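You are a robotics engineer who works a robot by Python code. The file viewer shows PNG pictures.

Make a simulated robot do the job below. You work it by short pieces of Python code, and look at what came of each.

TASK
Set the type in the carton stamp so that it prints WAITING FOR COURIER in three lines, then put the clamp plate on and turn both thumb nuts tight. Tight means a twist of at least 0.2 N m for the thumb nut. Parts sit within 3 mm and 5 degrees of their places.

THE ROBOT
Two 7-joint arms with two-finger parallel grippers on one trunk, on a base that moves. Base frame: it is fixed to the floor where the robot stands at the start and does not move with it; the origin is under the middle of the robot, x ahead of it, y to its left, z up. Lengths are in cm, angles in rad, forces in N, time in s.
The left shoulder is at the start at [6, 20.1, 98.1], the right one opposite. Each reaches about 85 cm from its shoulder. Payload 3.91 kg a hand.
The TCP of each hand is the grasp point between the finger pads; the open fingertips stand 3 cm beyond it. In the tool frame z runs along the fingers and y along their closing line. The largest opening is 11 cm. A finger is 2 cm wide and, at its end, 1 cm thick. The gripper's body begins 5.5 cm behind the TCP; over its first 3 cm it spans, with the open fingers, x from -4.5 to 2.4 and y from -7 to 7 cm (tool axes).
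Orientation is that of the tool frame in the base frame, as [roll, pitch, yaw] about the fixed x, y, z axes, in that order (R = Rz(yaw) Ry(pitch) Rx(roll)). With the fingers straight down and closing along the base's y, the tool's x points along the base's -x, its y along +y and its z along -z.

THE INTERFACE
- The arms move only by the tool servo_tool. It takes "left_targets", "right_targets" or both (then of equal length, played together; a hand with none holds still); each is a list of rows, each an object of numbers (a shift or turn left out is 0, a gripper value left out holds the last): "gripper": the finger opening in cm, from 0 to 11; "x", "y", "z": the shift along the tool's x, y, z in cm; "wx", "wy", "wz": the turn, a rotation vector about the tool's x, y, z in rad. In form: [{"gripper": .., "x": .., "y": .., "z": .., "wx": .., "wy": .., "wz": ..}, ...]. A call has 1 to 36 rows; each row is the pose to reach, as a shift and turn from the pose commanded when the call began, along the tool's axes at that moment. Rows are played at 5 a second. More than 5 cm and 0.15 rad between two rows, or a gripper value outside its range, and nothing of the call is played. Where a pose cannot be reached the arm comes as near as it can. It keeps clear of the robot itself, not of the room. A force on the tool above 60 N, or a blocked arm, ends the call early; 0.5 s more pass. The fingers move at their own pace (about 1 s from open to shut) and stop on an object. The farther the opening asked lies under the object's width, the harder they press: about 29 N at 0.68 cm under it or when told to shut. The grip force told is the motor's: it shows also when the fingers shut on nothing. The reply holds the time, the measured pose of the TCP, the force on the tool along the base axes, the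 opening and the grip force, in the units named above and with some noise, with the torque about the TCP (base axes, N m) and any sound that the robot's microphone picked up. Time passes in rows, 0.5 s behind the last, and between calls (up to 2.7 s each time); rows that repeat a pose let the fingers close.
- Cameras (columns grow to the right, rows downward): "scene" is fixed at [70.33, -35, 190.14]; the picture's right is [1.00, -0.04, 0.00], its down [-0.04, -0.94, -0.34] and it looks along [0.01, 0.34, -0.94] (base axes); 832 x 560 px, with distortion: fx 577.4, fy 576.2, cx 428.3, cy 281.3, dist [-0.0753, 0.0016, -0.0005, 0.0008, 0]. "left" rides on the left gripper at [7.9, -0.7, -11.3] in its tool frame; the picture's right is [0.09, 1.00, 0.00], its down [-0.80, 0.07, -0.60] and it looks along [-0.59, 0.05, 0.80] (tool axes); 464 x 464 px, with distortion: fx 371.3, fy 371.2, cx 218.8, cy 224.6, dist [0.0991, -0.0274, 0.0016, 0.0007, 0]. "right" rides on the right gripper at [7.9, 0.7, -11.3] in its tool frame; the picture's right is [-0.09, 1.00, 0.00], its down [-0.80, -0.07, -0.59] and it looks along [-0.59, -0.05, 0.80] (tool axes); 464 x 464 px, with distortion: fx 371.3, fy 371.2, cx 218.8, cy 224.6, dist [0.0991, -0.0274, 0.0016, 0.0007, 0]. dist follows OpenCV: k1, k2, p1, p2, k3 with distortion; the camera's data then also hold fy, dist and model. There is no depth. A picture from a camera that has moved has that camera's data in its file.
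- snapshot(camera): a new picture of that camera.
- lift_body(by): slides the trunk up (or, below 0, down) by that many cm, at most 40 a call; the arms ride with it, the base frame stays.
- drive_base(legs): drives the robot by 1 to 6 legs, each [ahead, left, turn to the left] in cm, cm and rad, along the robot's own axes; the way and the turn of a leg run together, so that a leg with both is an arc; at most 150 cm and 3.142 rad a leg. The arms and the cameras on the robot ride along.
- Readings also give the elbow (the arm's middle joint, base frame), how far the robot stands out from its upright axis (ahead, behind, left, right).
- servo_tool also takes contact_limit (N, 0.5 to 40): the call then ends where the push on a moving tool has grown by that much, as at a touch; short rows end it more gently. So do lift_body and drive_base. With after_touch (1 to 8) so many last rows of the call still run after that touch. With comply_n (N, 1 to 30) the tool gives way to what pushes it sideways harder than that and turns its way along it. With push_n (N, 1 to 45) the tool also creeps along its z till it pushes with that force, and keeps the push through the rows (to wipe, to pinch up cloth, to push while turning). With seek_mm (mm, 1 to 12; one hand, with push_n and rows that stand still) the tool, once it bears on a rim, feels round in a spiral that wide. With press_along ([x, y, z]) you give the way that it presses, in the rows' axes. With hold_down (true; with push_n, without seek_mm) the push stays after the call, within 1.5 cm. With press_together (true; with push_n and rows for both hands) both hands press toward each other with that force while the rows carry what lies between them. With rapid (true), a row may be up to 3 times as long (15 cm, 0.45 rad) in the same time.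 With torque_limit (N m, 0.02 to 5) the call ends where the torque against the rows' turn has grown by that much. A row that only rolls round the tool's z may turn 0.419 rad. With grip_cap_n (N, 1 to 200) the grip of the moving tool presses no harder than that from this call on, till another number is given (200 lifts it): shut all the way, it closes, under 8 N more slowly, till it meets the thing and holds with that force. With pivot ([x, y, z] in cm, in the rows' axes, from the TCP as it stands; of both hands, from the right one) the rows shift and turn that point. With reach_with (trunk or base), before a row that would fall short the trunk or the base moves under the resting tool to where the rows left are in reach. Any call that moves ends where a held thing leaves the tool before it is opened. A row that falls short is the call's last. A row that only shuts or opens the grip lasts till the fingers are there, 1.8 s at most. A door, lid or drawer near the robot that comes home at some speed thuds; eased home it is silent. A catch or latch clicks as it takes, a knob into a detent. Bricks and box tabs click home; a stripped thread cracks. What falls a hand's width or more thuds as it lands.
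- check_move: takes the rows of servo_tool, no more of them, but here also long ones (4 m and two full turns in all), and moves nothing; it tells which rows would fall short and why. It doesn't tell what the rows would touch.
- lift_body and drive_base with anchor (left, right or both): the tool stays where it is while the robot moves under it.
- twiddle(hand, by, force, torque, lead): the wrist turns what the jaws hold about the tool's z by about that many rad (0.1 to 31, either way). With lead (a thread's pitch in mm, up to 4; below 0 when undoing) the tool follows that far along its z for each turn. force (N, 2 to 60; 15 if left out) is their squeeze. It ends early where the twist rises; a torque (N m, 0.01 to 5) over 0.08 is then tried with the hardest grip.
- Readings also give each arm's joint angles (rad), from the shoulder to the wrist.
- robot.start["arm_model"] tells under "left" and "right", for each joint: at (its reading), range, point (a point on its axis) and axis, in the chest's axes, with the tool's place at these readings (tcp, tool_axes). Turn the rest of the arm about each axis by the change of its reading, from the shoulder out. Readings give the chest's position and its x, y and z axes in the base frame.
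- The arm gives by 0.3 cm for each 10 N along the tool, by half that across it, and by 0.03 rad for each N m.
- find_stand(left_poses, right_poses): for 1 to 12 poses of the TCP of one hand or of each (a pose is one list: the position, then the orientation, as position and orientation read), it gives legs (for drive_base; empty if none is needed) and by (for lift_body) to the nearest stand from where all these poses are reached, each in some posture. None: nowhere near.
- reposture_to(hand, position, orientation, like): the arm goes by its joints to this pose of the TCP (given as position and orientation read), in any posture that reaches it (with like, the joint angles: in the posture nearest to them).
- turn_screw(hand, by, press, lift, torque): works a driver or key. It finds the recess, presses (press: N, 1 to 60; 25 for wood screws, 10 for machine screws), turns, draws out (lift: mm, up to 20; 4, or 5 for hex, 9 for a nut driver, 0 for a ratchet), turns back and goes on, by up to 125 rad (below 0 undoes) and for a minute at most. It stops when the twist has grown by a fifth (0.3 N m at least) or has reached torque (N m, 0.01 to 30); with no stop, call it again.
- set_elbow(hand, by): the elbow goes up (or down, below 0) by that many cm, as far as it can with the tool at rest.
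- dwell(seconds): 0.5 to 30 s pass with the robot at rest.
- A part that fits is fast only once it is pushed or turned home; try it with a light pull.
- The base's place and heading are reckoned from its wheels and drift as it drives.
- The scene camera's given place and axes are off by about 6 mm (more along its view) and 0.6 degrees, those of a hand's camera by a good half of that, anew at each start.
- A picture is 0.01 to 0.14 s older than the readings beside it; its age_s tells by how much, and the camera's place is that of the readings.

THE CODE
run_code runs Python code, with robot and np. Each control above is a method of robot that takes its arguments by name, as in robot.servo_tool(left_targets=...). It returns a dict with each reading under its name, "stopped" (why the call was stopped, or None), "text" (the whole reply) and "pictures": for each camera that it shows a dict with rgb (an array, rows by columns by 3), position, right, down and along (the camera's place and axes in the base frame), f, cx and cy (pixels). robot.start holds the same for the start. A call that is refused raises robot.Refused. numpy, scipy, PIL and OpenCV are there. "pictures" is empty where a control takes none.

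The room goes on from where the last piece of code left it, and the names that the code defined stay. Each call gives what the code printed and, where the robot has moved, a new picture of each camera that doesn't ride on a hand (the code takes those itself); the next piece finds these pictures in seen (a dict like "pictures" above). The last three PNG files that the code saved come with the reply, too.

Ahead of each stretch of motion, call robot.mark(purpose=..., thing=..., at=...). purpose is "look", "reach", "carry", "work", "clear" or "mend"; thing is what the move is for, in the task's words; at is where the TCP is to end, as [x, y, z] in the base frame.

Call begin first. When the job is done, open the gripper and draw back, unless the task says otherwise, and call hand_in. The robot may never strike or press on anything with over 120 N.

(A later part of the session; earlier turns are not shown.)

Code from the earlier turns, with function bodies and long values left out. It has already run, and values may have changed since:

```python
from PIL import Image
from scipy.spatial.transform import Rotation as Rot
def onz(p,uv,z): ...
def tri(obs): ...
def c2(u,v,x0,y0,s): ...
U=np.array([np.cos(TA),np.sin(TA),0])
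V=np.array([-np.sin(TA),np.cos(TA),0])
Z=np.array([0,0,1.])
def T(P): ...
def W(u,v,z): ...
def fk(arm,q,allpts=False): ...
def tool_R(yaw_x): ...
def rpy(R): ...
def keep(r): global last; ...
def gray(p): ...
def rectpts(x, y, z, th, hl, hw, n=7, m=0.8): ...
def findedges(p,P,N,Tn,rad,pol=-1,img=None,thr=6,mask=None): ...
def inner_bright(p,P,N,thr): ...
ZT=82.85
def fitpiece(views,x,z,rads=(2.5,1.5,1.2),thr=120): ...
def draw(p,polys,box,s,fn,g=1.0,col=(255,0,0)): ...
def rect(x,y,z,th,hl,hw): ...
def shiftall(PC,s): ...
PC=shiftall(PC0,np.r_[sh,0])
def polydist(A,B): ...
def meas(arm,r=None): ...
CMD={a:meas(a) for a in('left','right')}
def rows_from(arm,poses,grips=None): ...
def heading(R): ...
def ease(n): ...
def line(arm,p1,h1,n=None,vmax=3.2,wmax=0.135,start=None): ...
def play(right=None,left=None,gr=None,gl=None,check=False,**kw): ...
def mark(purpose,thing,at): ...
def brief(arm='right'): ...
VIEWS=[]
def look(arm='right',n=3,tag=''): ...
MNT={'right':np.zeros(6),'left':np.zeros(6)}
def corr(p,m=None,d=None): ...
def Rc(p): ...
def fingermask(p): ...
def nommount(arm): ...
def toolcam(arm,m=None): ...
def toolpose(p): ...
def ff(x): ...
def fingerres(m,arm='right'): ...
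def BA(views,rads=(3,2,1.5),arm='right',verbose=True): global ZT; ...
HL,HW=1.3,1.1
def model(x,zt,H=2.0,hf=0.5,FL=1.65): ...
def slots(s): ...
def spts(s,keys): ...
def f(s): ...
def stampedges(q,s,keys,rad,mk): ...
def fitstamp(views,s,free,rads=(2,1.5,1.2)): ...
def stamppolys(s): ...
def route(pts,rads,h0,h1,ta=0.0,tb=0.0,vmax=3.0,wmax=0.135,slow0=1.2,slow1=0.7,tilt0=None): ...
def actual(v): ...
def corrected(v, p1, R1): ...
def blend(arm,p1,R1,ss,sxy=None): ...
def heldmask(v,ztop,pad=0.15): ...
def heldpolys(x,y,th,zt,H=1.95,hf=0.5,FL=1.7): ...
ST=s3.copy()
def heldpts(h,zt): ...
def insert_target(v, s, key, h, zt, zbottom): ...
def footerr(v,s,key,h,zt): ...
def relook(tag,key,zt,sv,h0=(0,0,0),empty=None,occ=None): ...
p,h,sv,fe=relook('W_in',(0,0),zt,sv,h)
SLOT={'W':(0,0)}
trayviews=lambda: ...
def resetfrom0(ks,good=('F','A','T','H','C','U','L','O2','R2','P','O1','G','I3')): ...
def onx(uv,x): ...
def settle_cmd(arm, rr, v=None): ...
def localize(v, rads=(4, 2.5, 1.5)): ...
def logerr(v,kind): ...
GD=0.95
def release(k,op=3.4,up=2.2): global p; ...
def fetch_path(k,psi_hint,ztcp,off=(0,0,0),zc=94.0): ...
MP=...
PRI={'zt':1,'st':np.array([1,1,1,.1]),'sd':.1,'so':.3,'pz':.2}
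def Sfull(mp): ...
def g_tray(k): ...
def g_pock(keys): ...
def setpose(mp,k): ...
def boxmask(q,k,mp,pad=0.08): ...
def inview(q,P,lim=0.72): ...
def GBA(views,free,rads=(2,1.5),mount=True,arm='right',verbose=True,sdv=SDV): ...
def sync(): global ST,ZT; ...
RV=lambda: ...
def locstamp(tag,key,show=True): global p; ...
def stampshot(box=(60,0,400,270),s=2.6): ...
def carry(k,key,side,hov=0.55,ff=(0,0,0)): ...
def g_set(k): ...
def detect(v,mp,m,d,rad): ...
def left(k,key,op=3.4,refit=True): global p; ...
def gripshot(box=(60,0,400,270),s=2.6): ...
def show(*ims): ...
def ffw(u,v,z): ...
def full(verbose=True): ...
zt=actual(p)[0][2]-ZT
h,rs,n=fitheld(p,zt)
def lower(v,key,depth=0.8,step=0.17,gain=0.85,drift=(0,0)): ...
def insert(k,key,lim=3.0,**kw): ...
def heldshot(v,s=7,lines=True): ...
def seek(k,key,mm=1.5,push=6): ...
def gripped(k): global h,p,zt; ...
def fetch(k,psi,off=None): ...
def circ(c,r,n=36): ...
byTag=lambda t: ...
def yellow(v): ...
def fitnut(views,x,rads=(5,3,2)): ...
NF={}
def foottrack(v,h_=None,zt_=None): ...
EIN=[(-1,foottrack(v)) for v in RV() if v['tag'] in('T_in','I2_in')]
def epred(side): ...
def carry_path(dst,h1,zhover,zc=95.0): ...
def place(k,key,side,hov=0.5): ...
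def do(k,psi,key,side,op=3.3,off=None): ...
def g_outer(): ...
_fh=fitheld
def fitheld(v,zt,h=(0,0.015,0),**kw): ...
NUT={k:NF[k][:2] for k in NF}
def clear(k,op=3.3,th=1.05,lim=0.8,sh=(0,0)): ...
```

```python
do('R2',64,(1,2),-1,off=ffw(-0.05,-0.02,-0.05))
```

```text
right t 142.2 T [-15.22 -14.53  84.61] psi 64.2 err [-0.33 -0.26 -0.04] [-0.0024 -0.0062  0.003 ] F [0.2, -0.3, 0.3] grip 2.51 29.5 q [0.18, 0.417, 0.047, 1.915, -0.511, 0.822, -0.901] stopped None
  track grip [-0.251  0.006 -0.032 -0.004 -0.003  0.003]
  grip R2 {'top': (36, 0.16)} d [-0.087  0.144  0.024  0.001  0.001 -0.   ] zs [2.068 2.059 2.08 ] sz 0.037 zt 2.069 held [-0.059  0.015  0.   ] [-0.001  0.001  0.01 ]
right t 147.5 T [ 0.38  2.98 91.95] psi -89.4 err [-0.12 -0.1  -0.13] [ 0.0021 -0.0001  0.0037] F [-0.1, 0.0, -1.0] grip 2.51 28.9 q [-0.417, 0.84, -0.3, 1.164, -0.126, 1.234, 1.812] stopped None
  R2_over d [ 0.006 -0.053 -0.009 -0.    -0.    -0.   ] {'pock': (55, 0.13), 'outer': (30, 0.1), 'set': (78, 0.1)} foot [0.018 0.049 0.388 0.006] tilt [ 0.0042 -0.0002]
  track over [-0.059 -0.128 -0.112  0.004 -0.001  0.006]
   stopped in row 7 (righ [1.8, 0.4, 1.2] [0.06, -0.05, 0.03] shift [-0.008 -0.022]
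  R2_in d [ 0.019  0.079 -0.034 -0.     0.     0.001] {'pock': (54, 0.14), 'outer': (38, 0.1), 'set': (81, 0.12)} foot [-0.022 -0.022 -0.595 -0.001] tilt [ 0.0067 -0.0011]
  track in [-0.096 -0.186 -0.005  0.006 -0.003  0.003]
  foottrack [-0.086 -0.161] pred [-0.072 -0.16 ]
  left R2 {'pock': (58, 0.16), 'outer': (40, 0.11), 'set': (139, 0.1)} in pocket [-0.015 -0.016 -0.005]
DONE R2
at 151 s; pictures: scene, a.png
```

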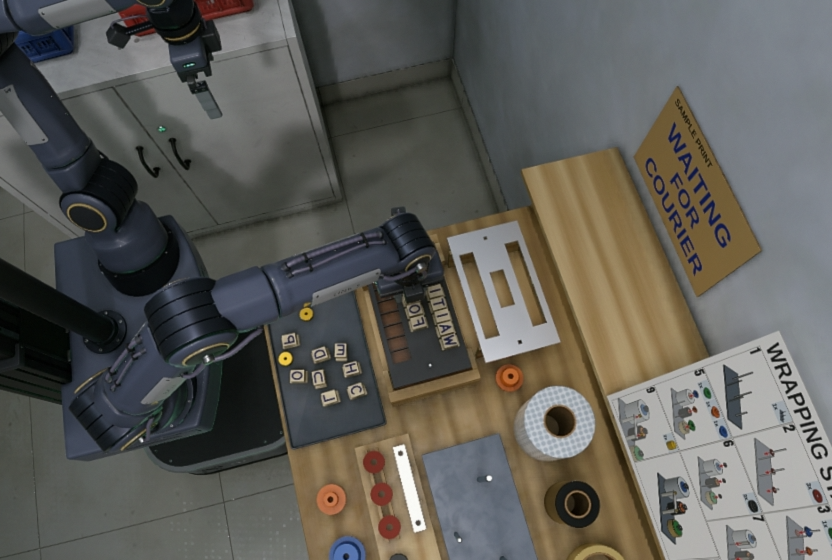

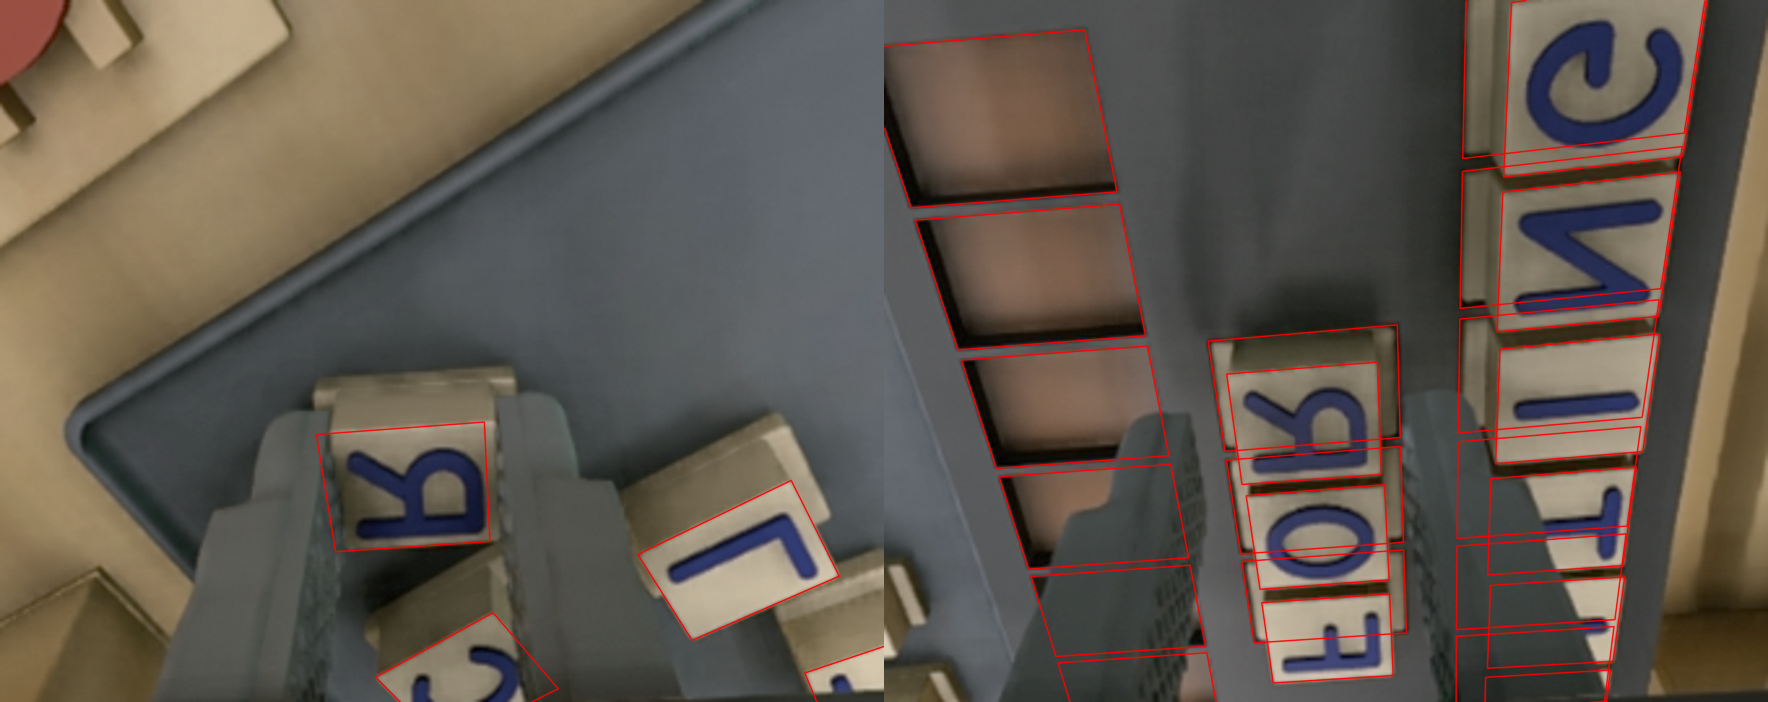

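```python
full()
do('C',-86,(2,0),+1,off=ffw(-0.1,-0.1,-0.03))
```

```text
mount [ 0.0133  0.1163 -0.0132 -0.0055  0.0037  0.0028] [  7.8318   0.7162 -11.3698] zt [82.5251] st [69.8486 -3.9364 87.5049  0.2385] pz [1.4131] fl [ 1.6912 -0.0653] so [ 7.306  12.8855] {'W': [0.032, 0.022, 0.001], 'A': [-0.005, 0.026, 0.002], 'I3': [0.034, -0.009, -0.005], 'T': [-0.02, -0.025, 0.001], 'I2': [0.046, -0.0, 0.004], 'N': [-0.013, 0.038, 0.002], 'G': [-0.016, -0.025, 0.003], 'F': [0.034, -0.041, -0.001], 'O2': [0.031, 0.026, 0.005], 'R2': [-0.017, -0.017, -0.005]}
right t 154.7 T [-13.82 -10.42  84.64] psi -84.6 err [-0.15 -0.31  0.03] [-0.0053  0.0031 -0.0005] F [-0.3, 0.3, 0.8] grip 2.46 29.4 q [-0.278, 0.499, -0.398, 1.883, -0.236, 0.782, 1.573] stopped None
  track grip [-0.128 -0.294  0.113 -0.004  0.003  0.002]
  grip C {'top': (74, 0.2)} d [-0.015  0.039 -0.006 -0.    -0.     0.   ] zs [2.193 2.115 2.06 ] sz 0.029 zt 2.17 held [0.218 0.015 0.   ] [-0.007  0.007 -0.006]
right t 160.6 T [-4.11 -6.91 92.11] psi 90.5 err [-0.09 -0.17 -0.06] [ 0.0026 -0.002   0.0023] F [-0.3, -0.3, -0.2] grip 2.46 29.0 q [0.019, 0.611, 0.175, 1.426, -0.483, 1.199, -1.253] stopped None
  C_over d [ 0.047  0.002 -0.089  0.001  0.001 -0.002] {'pock': (19, 0.23), 'outer': (18, 0.29), 'set': (47, 0.15)} foot [0.033 0.124 0.351 0.003] tilt [-0.0006 -0.0006]
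  track over [-0.048 -0.019 -0.149 -0.001 -0.     0.003]
   stopped in row 5 (righ [0.0, -0.6, 0.0] [-0.04, 0.01, 0.03] shift [-0.015 -0.056]
  C_in d [ 0.077  0.005 -0.125  0.     0.001 -0.001] {'pock': (18, 0.16), 'outer': (16, 0.63), 'set': (38, 0.16)} foot [ 0.006  0.119 -0.041  0.   ] tilt [-0.0024 -0.0028]
  track in [-0.067  0.041 -0.053 -0.003 -0.002  0.   ]
   stopped in row 4 (righ [-0.7, 1.9, -2.4] [0.07, 0.0, 0.01] shift [-0.006 -0.119]
  C_in d [ 0.037 -0.023 -0.083  0.     0.001 -0.001] {'pock': (17, 0.19), 'outer': (14, 0.16), 'set': (38, 0.13)} foot [ 0.048  0.03  -0.112  0.001] tilt [ 0.0023 -0.0017]
  track in [-0.019  0.051 -0.082  0.002 -0.002  0.001]
   stopped in row 5 (righ [1.0, 1.2, -0.3] [0.09, 0.01, 0.0] shift [-0.048 -0.03 ]
  C_in d [-0.006  0.021 -0.026  0.     0.002 -0.002] {'pock': (18, 0.17), 'outer': (9, 0.07), 'set': (40, 0.22)} foot [-0.057 -0.143  0.107  0.001] tilt [-0.0001 -0.0013]
  track in [-0.072 -0.082 -0.013 -0.    -0.001  0.001]
  foottrack [-0.067 -0.084] pred [-0.079 -0.146]
NOT DONE C
at 165 s; pictures: scene, a.png
```

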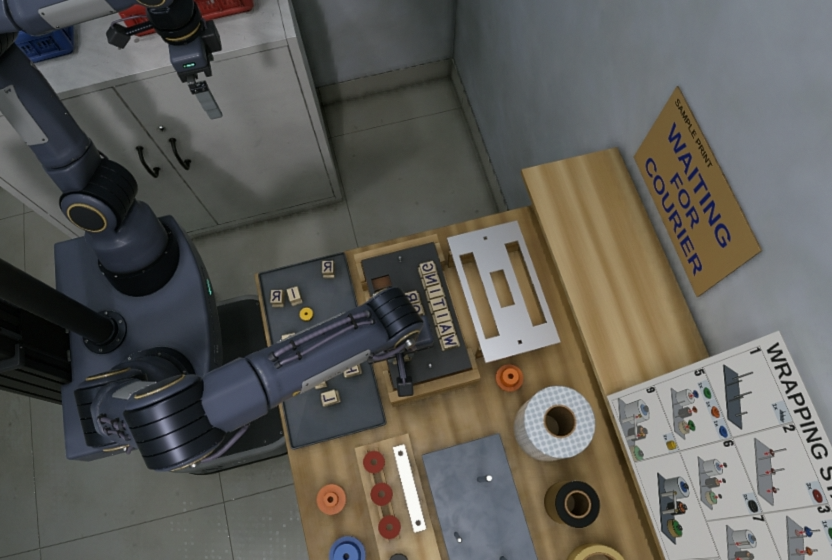

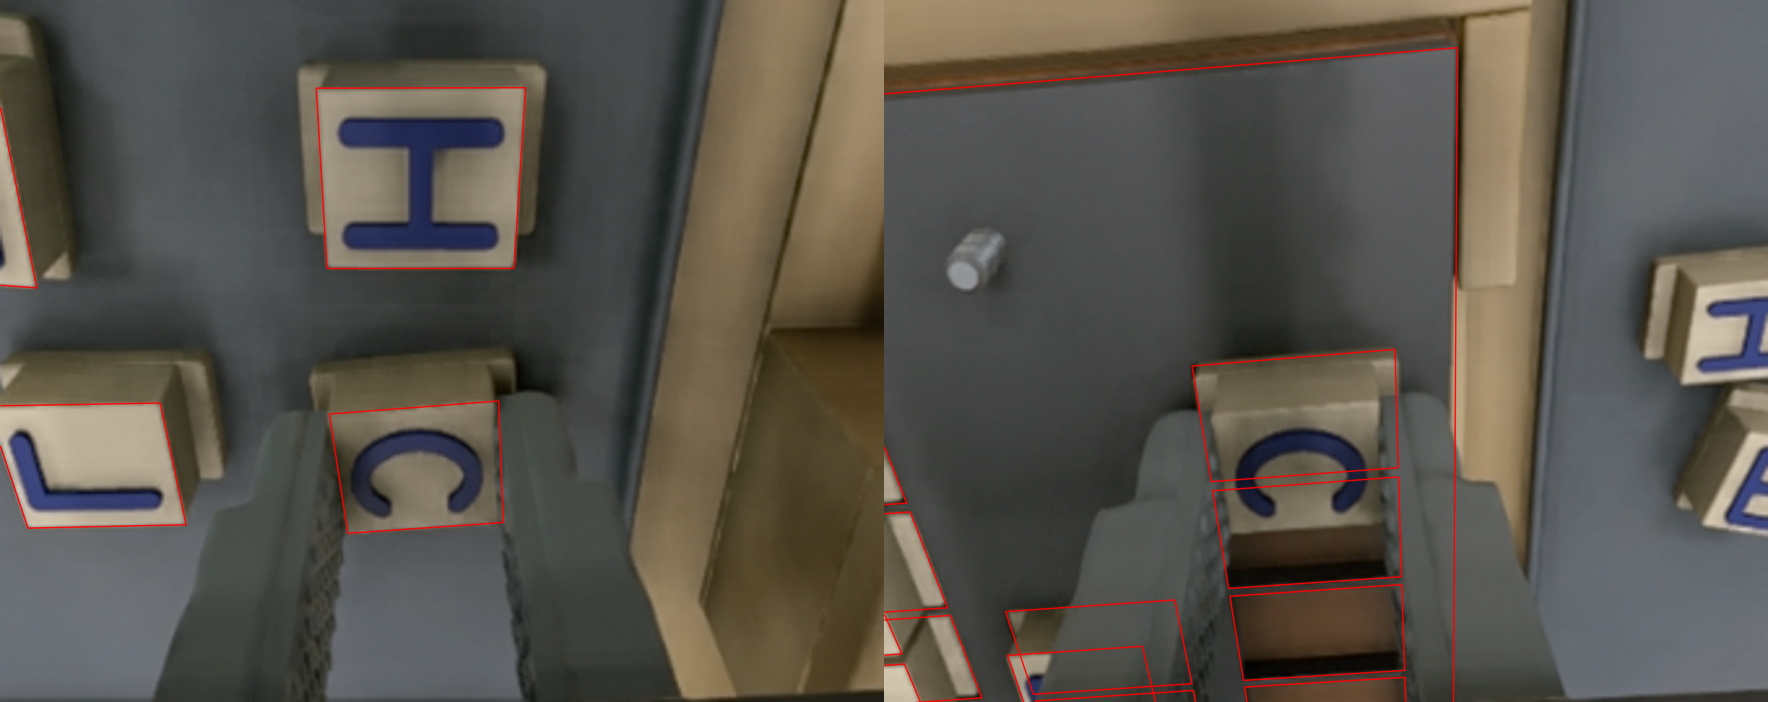

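```python
print(h,zt,fitheld(p,zt),fitheld(byTag('C_over'),zt))
vs=[v for v in VIEWS if v['tag'] in('C_over','C_in')]
ims=[draw(corr(v,None,v['d']),[stamppolys(ST)[10],stamppolys(ST)[11]],(170,115,270,175),8,None,0.55) for v in vs]
Image.fromarray(np.vstack([np.hstack(ims[:2]),np.hstack(ims[2:])])).save('a.png')
Image.fromarray(stampshot((0,0,464,290),3)).save('b.png')
```

```text
[0.2178 0.015  0.    ] 2.1700075442008995 (array([0.2183, 0.015 , 0.    ]), array([-0.0051,  0.0051,  0.0053]), np.int64(30)) (array([0.2195, 0.015 , 0.    ]), array([-0.0031,  0.0031,  0.0134]), np.int64(30))
at 165 s; pictures: a.png, b.png
```

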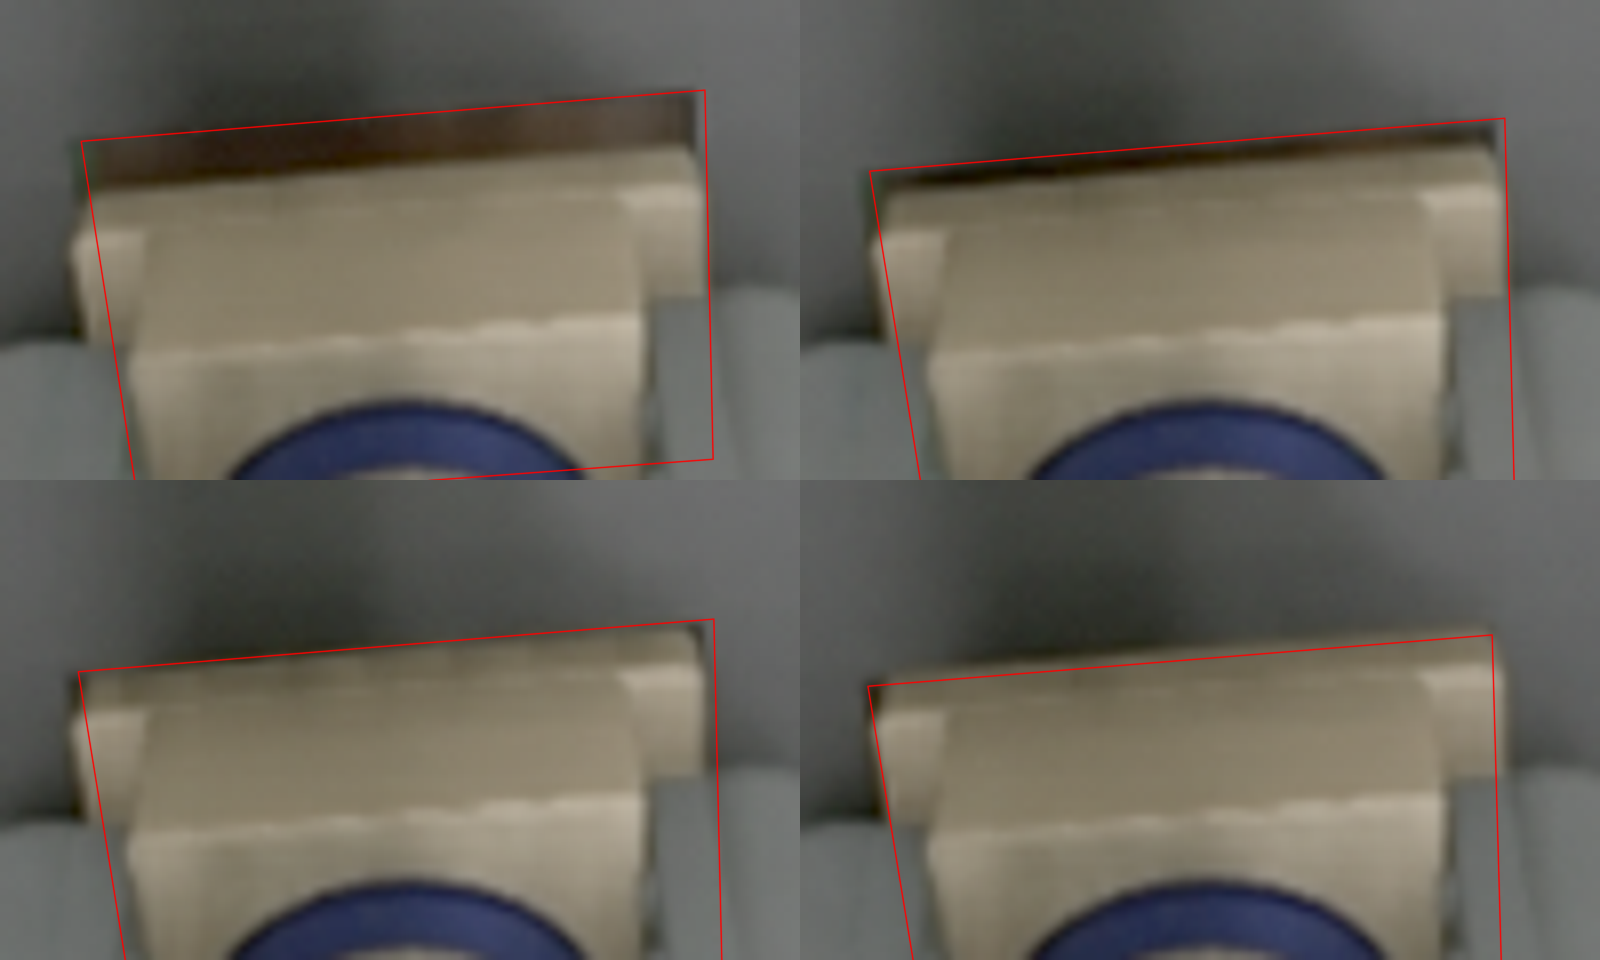

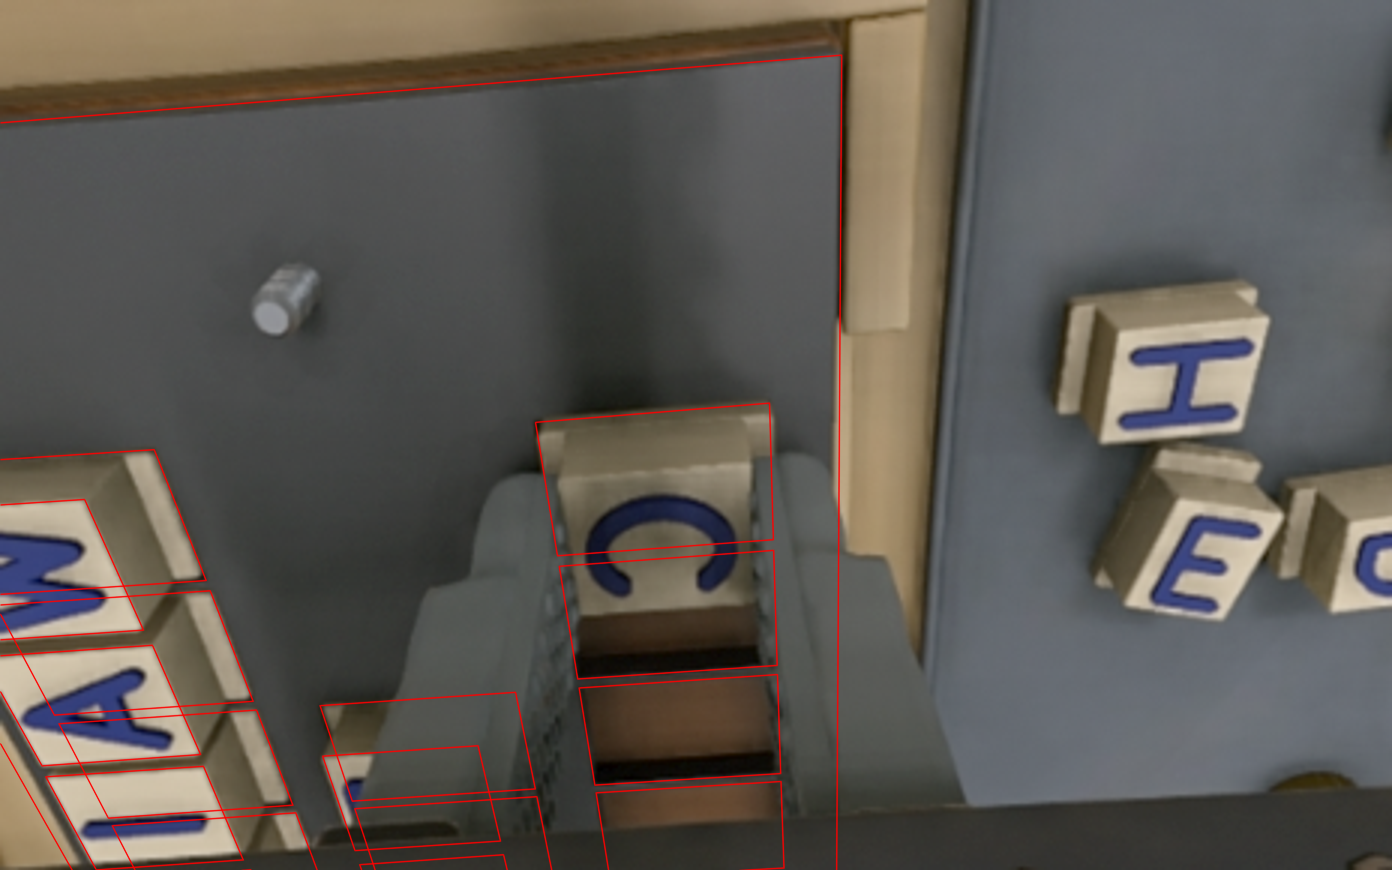

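```python
fe=insert('C',(2,0),lim=5.0,gain=1.0,drift=(-0.015,-0.005))
a=draw(corr(p,None,p['d']),[stamppolys(ST)[10],stamppolys(ST)[11]],(170,115,270,215),8,None,0.55); show(a)
```

```text
stopped in row 7 (righ [0.7, -0.7, -0.4] [-0.05, -0.01, 0.01] shift [0.072 0.148]
  C_in d [ 0.042 -0.036  0.043 -0.     0.002 -0.002] {'pock': (18, 0.21), 'outer': (5, 0.31), 'set': (34, 0.28)} foot [-0.036 -0.014 -0.514  0.002] tilt [-0.0028 -0.0009]
  track in [-0.119 -0.091  0.024 -0.003 -0.     0.002]
at 167 s; pictures: scene, a.png
```

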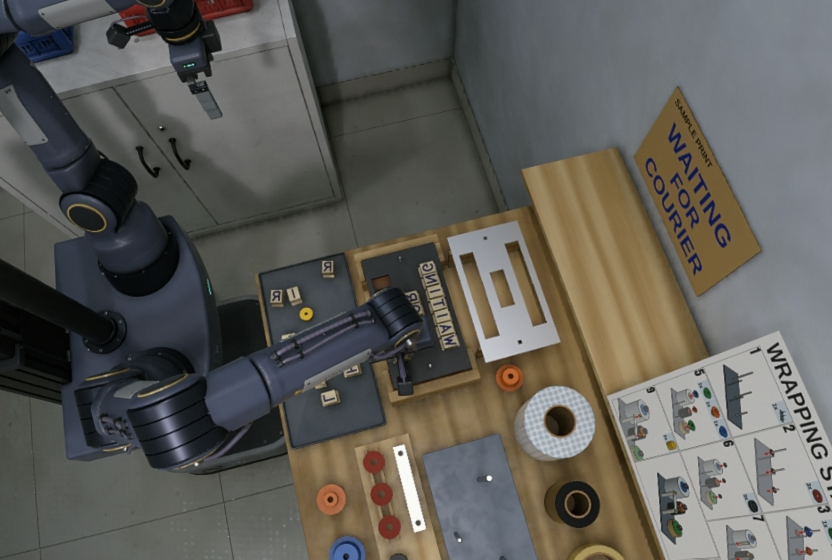

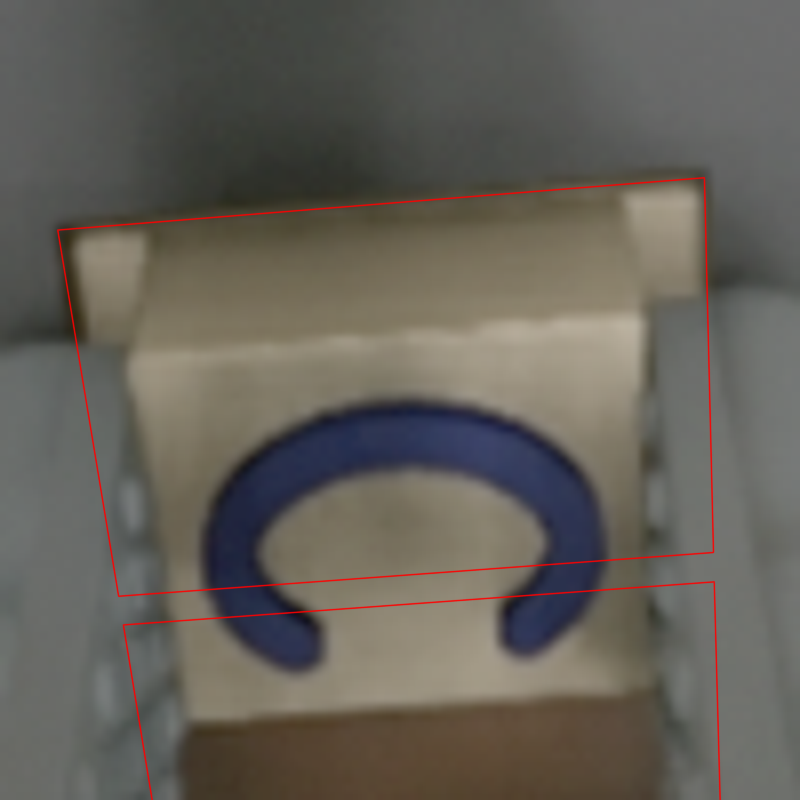

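```python
EIN=EIN[:-3]+[(1,np.array([-0.09,-0.07]))]
a=left('C',(2,0),op=3.3)
def S2W(u,v,dz,s=None):
    s=ST if s is None else s; e=np.array([np.cos(s[3]),np.sin(s[3]),0]); f_=np.array([-e[1],e[0],0]); return s[:3]+u*e+v*f_+dz*Z
def W2S(P):
    e=np.array([np.cos(ST[3]),np.sin(ST[3]),0]); f_=np.array([-e[1],e[0],0]); d=np.atleast_2d(P)-ST[:3]; return np.c_[d@e,d@f_,d[:,2]]
q=lambda t:corr(byTag(t),None,byTag(t)['d'])
ci=[v for v in VIEWS if v['tag']=='C_in'][2]; ao=byTag('A_over')
X,e=tri([(corr(ci,None,ci['d']),c2(272,316,0,0,3)),(q('A_over'),c2(1036,30,0,0,3)),(q('A_in'),c2(1069,24,0,0,3))]); print(W2S(X),e)
X2=onz(q('N_left'),c2(941-884,74,60,0,2.6),X[2]); print(W2S(X2))
MP['stud']=np.array([0,W2S(X)[0,1],0,W2S(X2)[0,1],W2S(X)[0,2],0.24]); PRI['stud']=0.2
def g_stud(i): return (['st','stud'],lambda mp:circ(S2W(mp['stud'][2*i],mp['stud'][2*i+1],mp['stud'][4],mp['st']),mp['stud'][5],20),'stud')
_det=detect
def detect(v,mp,m,d,rad):
    G=_det(v,mp,m,d,rad); out=[]
    for g,e,n,ok in G:
        if g[2]=='outer':
            L=W2S(g[1](mp)[0]); ok=ok&~((L[:,0]<-7)&(np.abs(L[:,1])>8))
        if ok.sum()>2: out.append((g,e,n,ok))
    if v.get('stamp'):
        q=corr(v,m,d); mk=fingermask(v)|v.get('occ',False)
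        for i in(0,1):
            g=g_stud(i); P,N,Tn=g[1](mp)
            if not inview(q,P).all(): continue
            e,n,ok,w=findedges(q,P,N,Tn,min(rad,3),thr=12,mask=mk); dv=(q['position']-P)[:,:2]; ok&=(dv*N[:,:2]).sum(1)<0.2*np.linalg.norm(dv,axis=1)
            if ok.sum()>6: out.append((g,e,n,ok))
    return out
for v in VIEWS:
    if v['tag'] in('C_over','C_in','C_left'): v['pieces']=['H','E','D','L','U']
fr=[k for k in MP if k!='sd']
def _fix(k): pass
st,C=GBA(RV(),fr,rads=(2.5,1.8,1.5),verbose=False)
print(MP['stud'],MP['st'],MNT['right'])
for v,s in list(zip(RV(),st))[-8:]: print(v['tag'],v['d'].round(3),s,footerr(v,ST,(2,0),h,zt)[0].round(3))
print({k:MP['s'+k].round(3).tolist() for k in SLOT})
q_=corr(p,None,p['d'])
show(draw(q_,[P for P in stamppolys(ST)+[g_stud(0)[1](MP)[0]]+[rect(*setpose(MP,k),1.3,1.1) for k in SLOT]+[rect(x[0],x[1],ZT,x[2],HL,HW) for k,x in PC.items() if k not in SLOT] if inview(q_,P,0.9).all()],(0,0,464,290),3,None,0.7))
```

```text
left C {'pock': (25, 0.13), 'outer': (19, 0.07), 'set': (83, 0.16)} in pocket [-0.002  0.031  0.005]
[[ -0.0109 -10.8139   1.4451]] [array([0.1, 0.3]), array([ 0.2, -0.3]), array([-0.3, -0.1])]
[[ 0.0157 10.8253  1.4451]]
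Traceback (most recent call last):
  File "code54", line 33, in <module>
    st,C=GBA(RV(),fr,rads=(2.5,1.8,1.5),verbose=False)
         ~~~^^^^^^^^^^^^^^^^^^^^^^^^^^^^^^^^^^^^^^^^^^
  File "code31", line 62, in GBA
    if k[0]=='s' and k not in('st','sd','so'): add(idx[k],MP[k],[.025,.025,.012])
                                               ~~~^^^^^^^^^^^^^^^^^^^^^^^^^^^^^^^
  File "code31", line 60, in add
    w=np.broadcast_to(1/np.asarray(sd,float)**2,r.shape); H[sl,sl]+=np.diag(w); b[sl]-=w*r
ValueError: operands could not be broadcast together with remapped shapes [original->remapped]: (3,)  and requested shape (6,)
at 169 s; pictures: scene
```

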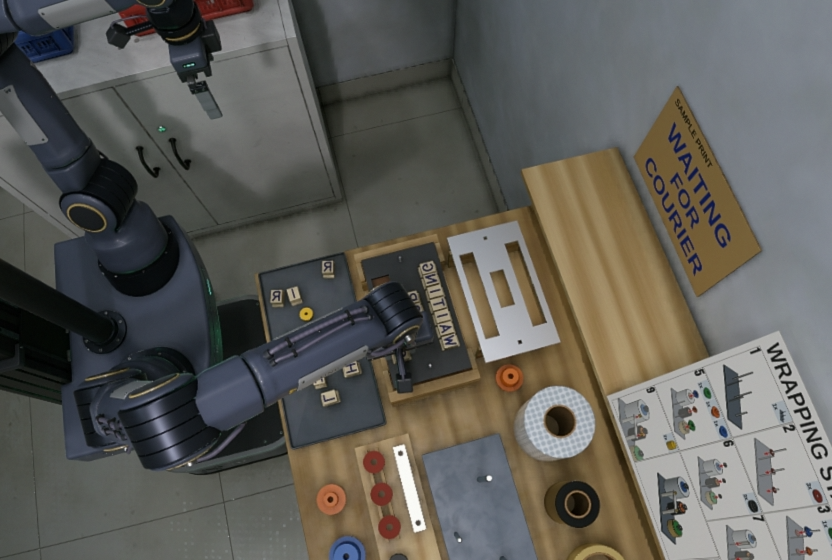

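```python
MP['bolt']=MP.pop('stud'); PRI['bolt']=0.2
def g_stud(i): return (['st','bolt'],lambda mp:circ(S2W(mp['bolt'][2*i],mp['bolt'][2*i+1],mp['bolt'][4],mp['st']),mp['bolt'][5],20),'stud')
fr=[k for k in MP if k!='sd']
st,C=GBA(RV(),fr,rads=(2.5,1.8,1.5),verbose=False)
print(MP['bolt'],MP['st'],MNT['right'])
for v,s in list(zip(RV(),st))[-7:]: print(v['tag'],v['d'].round(3),s,footerr(v,ST,(2,0),h,zt)[0].round(3))
print({k:MP['s'+k].round(3).tolist() for k in SLOT})
q_=corr(p,None,p['d'])
show(draw(q_,[P for P in stamppolys(ST)+[g_stud(0)[1](MP)[0]]+[rect(*setpose(MP,k),1.3,1.1) for k in SLOT]+[rect(x[0],x[1],ZT,x[2],HL,HW) for k,x in PC.items() if k not in SLOT] if inview(q_,P,0.9).all()],(0,0,464,290),3,None,0.7))
```

```text
[ -0.0006 -10.8119   0.007   10.8096   1.4456   0.2013] [69.8531 -3.9372 87.5038  0.2393] [ 0.0055  0.1236 -0.0204 -0.0059  0.0031  0.0033]
C_grip [-0.02   0.04   0.025 -0.    -0.     0.   ] {'top': (74, 0.19)} [-9.701 -3.113 -6.925  0.088]
C_over [ 0.012 -0.044 -0.01   0.     0.001 -0.002] {'top': (68, 0.1), 'pock': (19, 0.13), 'outer': (9, 0.15), 'set': (47, 0.1), 'stud': (11, 0.13)} [-0.018  0.087  0.428  0.001]
C_in [ 0.063 -0.064 -0.02  -0.001  0.002 -0.   ] {'top': (66, 0.08), 'pock': (19, 0.19), 'outer': (7, 0.01), 'set': (38, 0.14), 'stud': (11, 0.16)} [-0.052  0.056  0.062 -0.   ]
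C_in [ 0.013 -0.102  0.03  -0.001  0.001 -0.   ] {'top': (66, 0.12), 'pock': (18, 0.1), 'outer': (7, 0.08), 'set': (38, 0.11), 'stud': (11, 0.05)} [-0.018 -0.045 -0.004  0.001]
C_in [-0.019  0.027 -0.045  0.    -0.001 -0.   ] {'top': (67, 0.1), 'pock': (19, 0.36), 'outer': (5, 0.16), 'set': (39, 0.2), 'stud': (11, 0.18)} [-0.054 -0.134  0.087  0.001]
C_in [ 0.036 -0.012  0.006  0.    -0.    -0.001] {'top': (65, 0.11), 'pock': (18, 0.37), 'set': (33, 0.18), 'stud': (11, 0.13)} [-0.026  0.012 -0.55   0.002]
C_left [-0.166  0.004 -0.057 -0.     0.001  0.   ] {'top': (71, 0.09), 'pock': (25, 0.33), 'outer': (16, 0.07), 'set': (82, 0.14), 'stud': (11, 0.12)} [-0.068  0.083  1.644  0.002]
{'W': [0.034, 0.026, 0.001], 'A': [-0.003, 0.033, 0.001], 'I3': [0.037, -0.005, -0.005], 'T': [-0.019, -0.023, 0.001], 'I2': [0.048, 0.001, 0.004], 'N': [-0.012, 0.038, 0.002], 'G': [-0.013, -0.026, 0.002], 'F': [0.035, -0.038, 0.0], 'O2': [0.031, 0.028, 0.005], 'R2': [-0.016, -0.015, -0.005], 'C': [-0.002, 0.015, 0.006]}
at 169 s; pictures: a.png
```

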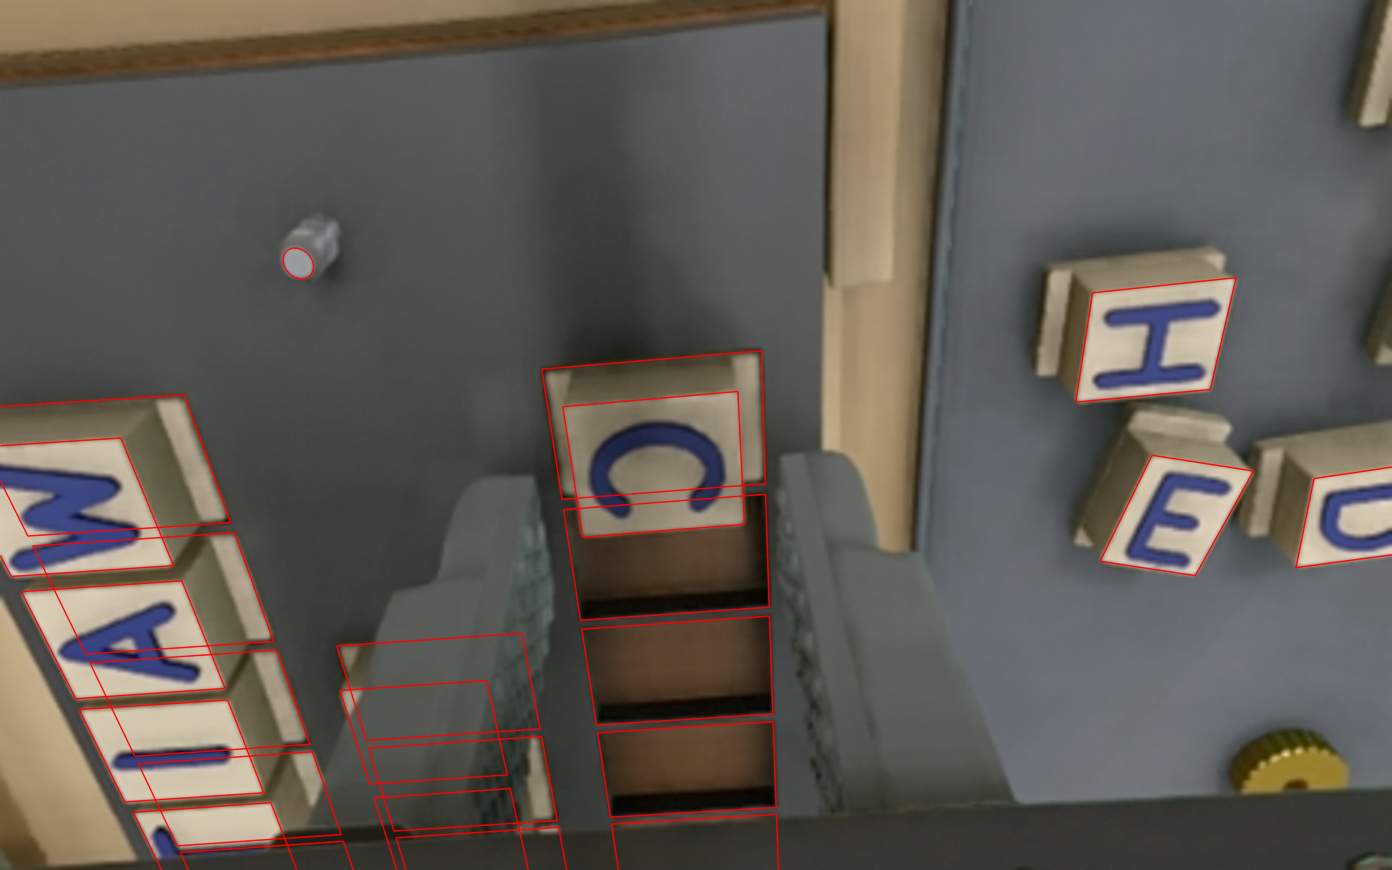

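```python
HELD=None
def locstamp(tag,key,show=True):
    global p
    k=tag.split('_')[0]
    p=look(tag=tag); p['pieces']=[j for j in PC if j not in SLOT and j!=k]; p['occ']=heldmask(p,zt); p['stamp']=True; p['set']=list(SLOT)
    hide_tray(p)
    st,C=GBA([p],[],rads=(5,3,1.5),mount=False,verbose=False)
    fe=footerr(p,ST,key,h,zt); print(' ',tag,'d',p['d'].round(3),st[0],'foot',fe[0].round(3),'tilt',fe[1].round(4)); return fe[0]
def hide_tray(v):
    # leave out tray blocks that the stamp hides
    c=v['position']; keep_=[]
    for j in v['pieces']:
        P=np.r_[PC[j][:2],ZT]; Q=c+(P-c)*(c[2]-ST[2])/(c[2]-ZT)
        if W2S(Q)[0,0]<-9.0: keep_.append(j)
    v['pieces']=keep_
def fetch2(k,psi,sh=(0,0),off=None,op=None):
    global p
    off=ffw(-0.1,-0.12,0) if off is None else off
    rr,h1=fetch_path(k,psi,ZT+3.0+0.75,np.array(off)); rr=rr[:-1]+[((rr[-2][0]+3*rr[-1][0])/4,rr[-1][1]),rr[-1]]
    mark('reach','type '+k[0],np.r_[PC[k][:2],ZT-GD+3]); play(rr,gr=None if op is None else [op]+[None]*(len(rr)-1)); brief()
    p=look(tag=k+'_hover'); p['pieces']=[j for j in PC if j not in SLOT]
    st,C=GBA([p],[],rads=(5,3,1.5),mount=False,verbose=False); logerr(p,'hover')
    x=PC[k]; e=np.array([np.cos(x[2]),np.sin(x[2])]); tgt=np.r_[x[:2]+sh[0]*e+sh[1]*np.array([-e[1],e[0]]),ZT-GD]
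    tp,tR=actual(p); err=tp+tR@[0,0,3.0]-tgt; print('  tip error',(err@U).round(3),(err@V).round(3),err[2].round(3),'yaw',round(heading(tR)-h1,4),st[0])
    return err,heading(tR)-h1
def grip2(k,err,dyaw,gain=0.7,lim=None):
    p0,R0_=CMD['right']; p1=p0-np.array([gain,gain,1])*err; R1=Rot.from_rotvec([0,0,-gain*dyaw]).as_matrix()@R0_
    rr=blend('right',p1,R1,[.12,.35,.6,.85,1],[.7,1,1,1,1]); mark('reach','type '+k[0],p1)
    r=play(rr+[rr[-1]],gr=[None]*5+[1.5]); brief(); return gripped(k)
print(clear('U'))
err,dy=fetch2('U',-2.5,sh=(-0.04,0)); a=gripshot()
ok=np.abs(err[:2]).max()<0.3 and grip2('U',err,dy); b=gripshot(); c=b*0
if ok:
    ok=place('U',(2,2),+1); c=stampshot()
    if ok: c=left('U',(2,2),op=3.3)
print(ok); show(a,c)
```

```text
[(1, 'L', 0.38), (-1, 'D', 0.48)]
right t 172.4 T [-20.31  -6.04  86.44] psi -2.8 err [-0.24 -0.14  0.13] [-0.0017  0.0007 -0.0022] F [-0.5, -0.5, -0.5] grip 3.3 0.1 q [-0.194, 0.332, -0.099, 2.107, -0.454, 0.794, 0.483] stopped None
  track hover [-0.078 -0.031  0.096 -0.002  0.001  0.001]
  tip error 0.017 0.042 1.796 yaw 0.0013 {'top': (87, 0.13)}
right t 174.1 T [-20.26  -6.19  84.46] psi -2.6 err [-0.15 -0.25 -0.06] [-0.0041  0.0023  0.0007] F [-0.2, -1.1, 0.9] grip 2.48 29.3 q [-0.183, 0.377, -0.113, 2.122, -0.475, 0.73, 0.494] stopped None
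  track grip [-0.084 -0.126  0.028 -0.003  0.002  0.003]
  grip U {'top': (60, 0.1)} d [ 0.051 -0.044 -0.015 -0.    -0.    -0.   ] zs [1.982 1.898 1.934] sz 0.028 zt 1.967 held [-0.004  0.015  0.   ] [-0.01  0.01  0.01]
right t 178.0 T [-4.06 -2.18 92.  ] psi 90.2 err [-0.03 -0.13  0.03] [-0.0006 -0.0018 -0.0045] F [0.1, 0.0, 0.2] grip 2.48 28.5 q [-0.061, 0.654, 0.195, 1.415, -0.496, 1.204, -1.143] stopped None
  U_over d [ 0.048 -0.011  0.126  0.    -0.002 -0.001] {'top': (48, 0.13), 'pock': (24, 0.37), 'outer': (17, 0.25), 'set': (106, 0.15)} foot [ 0.046  0.146  0.587 -0.002] tilt [-0.0005 -0.0027]
  track over [-0.047  0.032  0.087 -0.001 -0.003 -0.002]
   stopped in row 6 (righ [0.4, -1.3, 0.6] [-0.03, 0.01, -0.02] shift [-0.021 -0.066]
  U_in d [ 0.022  0.04   0.017  0.    -0.001 -0.001] {'top': (49, 0.1), 'pock': (20, 0.32), 'outer': (14, 0.37), 'set': (91, 0.15)} foot [-0.037  0.006  0.056 -0.002] tilt [-0.0008 -0.0033]
  track in [-0.112 -0.04   0.014 -0.002 -0.003 -0.002]
   stopped in row 4 (righ [1.3, -1.6, 0.2] [-0.07, -0.02, 0.02] shift [ 0.037 -0.006]
  U_in d [ 0.026  0.044  0.016 -0.    -0.001 -0.001] {'top': (49, 0.12), 'pock': (18, 0.26), 'outer': (14, 0.33), 'set': (99, 0.14)} foot [ 0.014  0.015  0.062 -0.002] tilt [-0.0011 -0.0036]
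  track in [-0.099 -0.024  0.012 -0.002 -0.003 -0.002]
   stopped in row 4 (righ [0.2, -1.0, -0.4] [0.01, -0.04, -0.03] shift [-0.014 -0.015]
  U_in d [ 0.015 -0.092  0.034  0.    -0.001  0.001] {'top': (50, 0.12), 'pock': (20, 0.38), 'outer': (14, 0.3), 'set': (91, 0.12)} foot [-0.044 -0.029  0.044 -0.003] tilt [-0.0005 -0.0034]
  track in [-0.143 -0.055  0.017 -0.001 -0.003 -0.003]
  foottrack [-0.13 -0.06] pred [-0.083 -0.118]
False
at 182 s; pictures: scene, a.png
```

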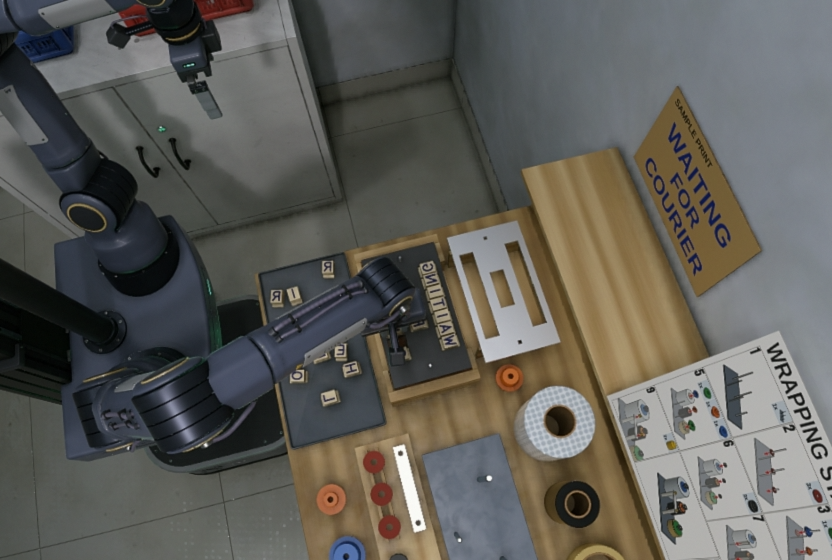

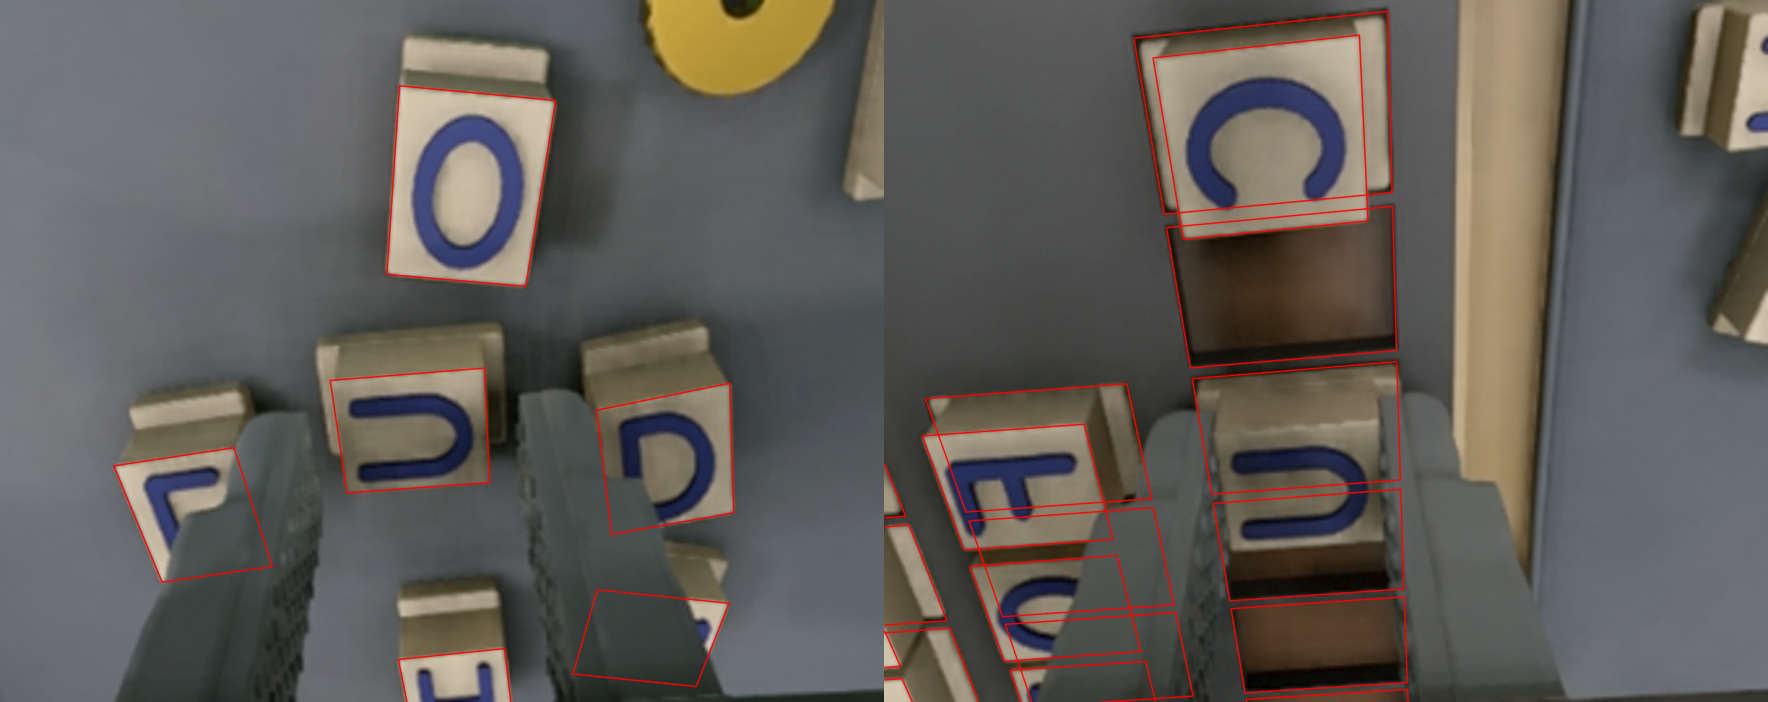

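```python
import copy
def solo(v,tray):
    w=dict(v); w['d']=v['d'].copy()
    if not tray: w['pieces']=[]
    else: w['stamp']=False
    st,C=GBA([w],[],rads=(3,2,1.5),mount=False,verbose=False); return w,st[0]
vs=[v for v in VIEWS if v['tag'] in('C_over','C_in','C_left','U_over','U_in')]
ws=[]
for v in vs:
    w,s=solo(v,False); ws.append(w); print(v['tag'],s,(w['d']-v['d']).round(3),footerr(w,ST,(2,2) if v['tag'][0]=='U' else (2,0),h,zt)[0].round(3))
ims=[draw(corr(v,None,v['d']),stamppolys(ST)[11:13],(170,95,270,175),8,None,0.55) for v in ws[-4:]]
Image.fromarray(np.vstack([np.hstack(ims[:2]),np.hstack(ims[2:])])).save('a.png')
print(h,zt,fitheld(p,zt))
```

```text
C_over {'pock': (19, 0.15), 'outer': (9, 0.15), 'set': (47, 0.11), 'stud': (11, 0.14)} [-0.006 -0.006  0.006 -0.    -0.001  0.001] [-0.024  0.299  0.633  0.002]
C_in {'pock': (18, 0.12), 'outer': (7, 0.03), 'set': (38, 0.14), 'stud': (11, 0.11)} [-0.008  0.001 -0.007 -0.    -0.001  0.001] [-0.051  0.276  0.254  0.   ]
C_in {'pock': (18, 0.11), 'outer': (7, 0.07), 'set': (38, 0.12), 'stud': (11, 0.09)} [-0.002  0.004 -0.015  0.    -0.001  0.   ] [-0.013  0.182  0.185  0.001]
C_in {'pock': (19, 0.13), 'outer': (5, 0.16), 'set': (39, 0.17), 'stud': (11, 0.07)} [ 0.006  0.002  0.01   0.     0.001 -0.001] [-0.061  0.094  0.302  0.   ]
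C_in {'pock': (18, 0.2), 'set': (33, 0.16), 'stud': (11, 0.09)} [ 0.007  0.002  0.002  0.     0.001 -0.001] [-0.028  0.241 -0.344  0.001]
C_left {'pock': (25, 0.16), 'outer': (16, 0.07), 'set': (83, 0.14), 'stud': (11, 0.12)} [ 0.009  0.001 -0.001  0.     0.001 -0.001] [-0.069  0.313  1.848  0.001]
U_over {'pock': (24, 0.17), 'outer': (17, 0.18), 'set': (105, 0.14)} [ 0.031  0.005  0.019 -0.     0.002 -0.001] [ 0.047  0.147  0.606 -0.003]
U_in {'pock': (20, 0.14), 'outer': (14, 0.16), 'set': (98, 0.18)} [ 0.021  0.003  0.024 -0.001  0.002 -0.   ] [-0.042  0.002  0.078 -0.002]
U_in {'pock': (18, 0.15), 'outer': (15, 0.18), 'set': (99, 0.17)} [ 0.025  0.003  0.021 -0.     0.002 -0.   ] [ 0.012  0.012  0.081 -0.002]
U_in {'pock': (20, 0.18), 'outer': (14, 0.2), 'set': (91, 0.14)} [ 0.022  0.004  0.016 -0.     0.002 -0.001] [-0.045 -0.028  0.06  -0.003]
[-0.0045  0.015   0.    ] 1.9674830668405434 (array([-0.0024,  0.015 ,  0.    ]), array([-0.0062,  0.0062,  0.0093]), np.int64(30))
at 182 s; pictures: a.png
```

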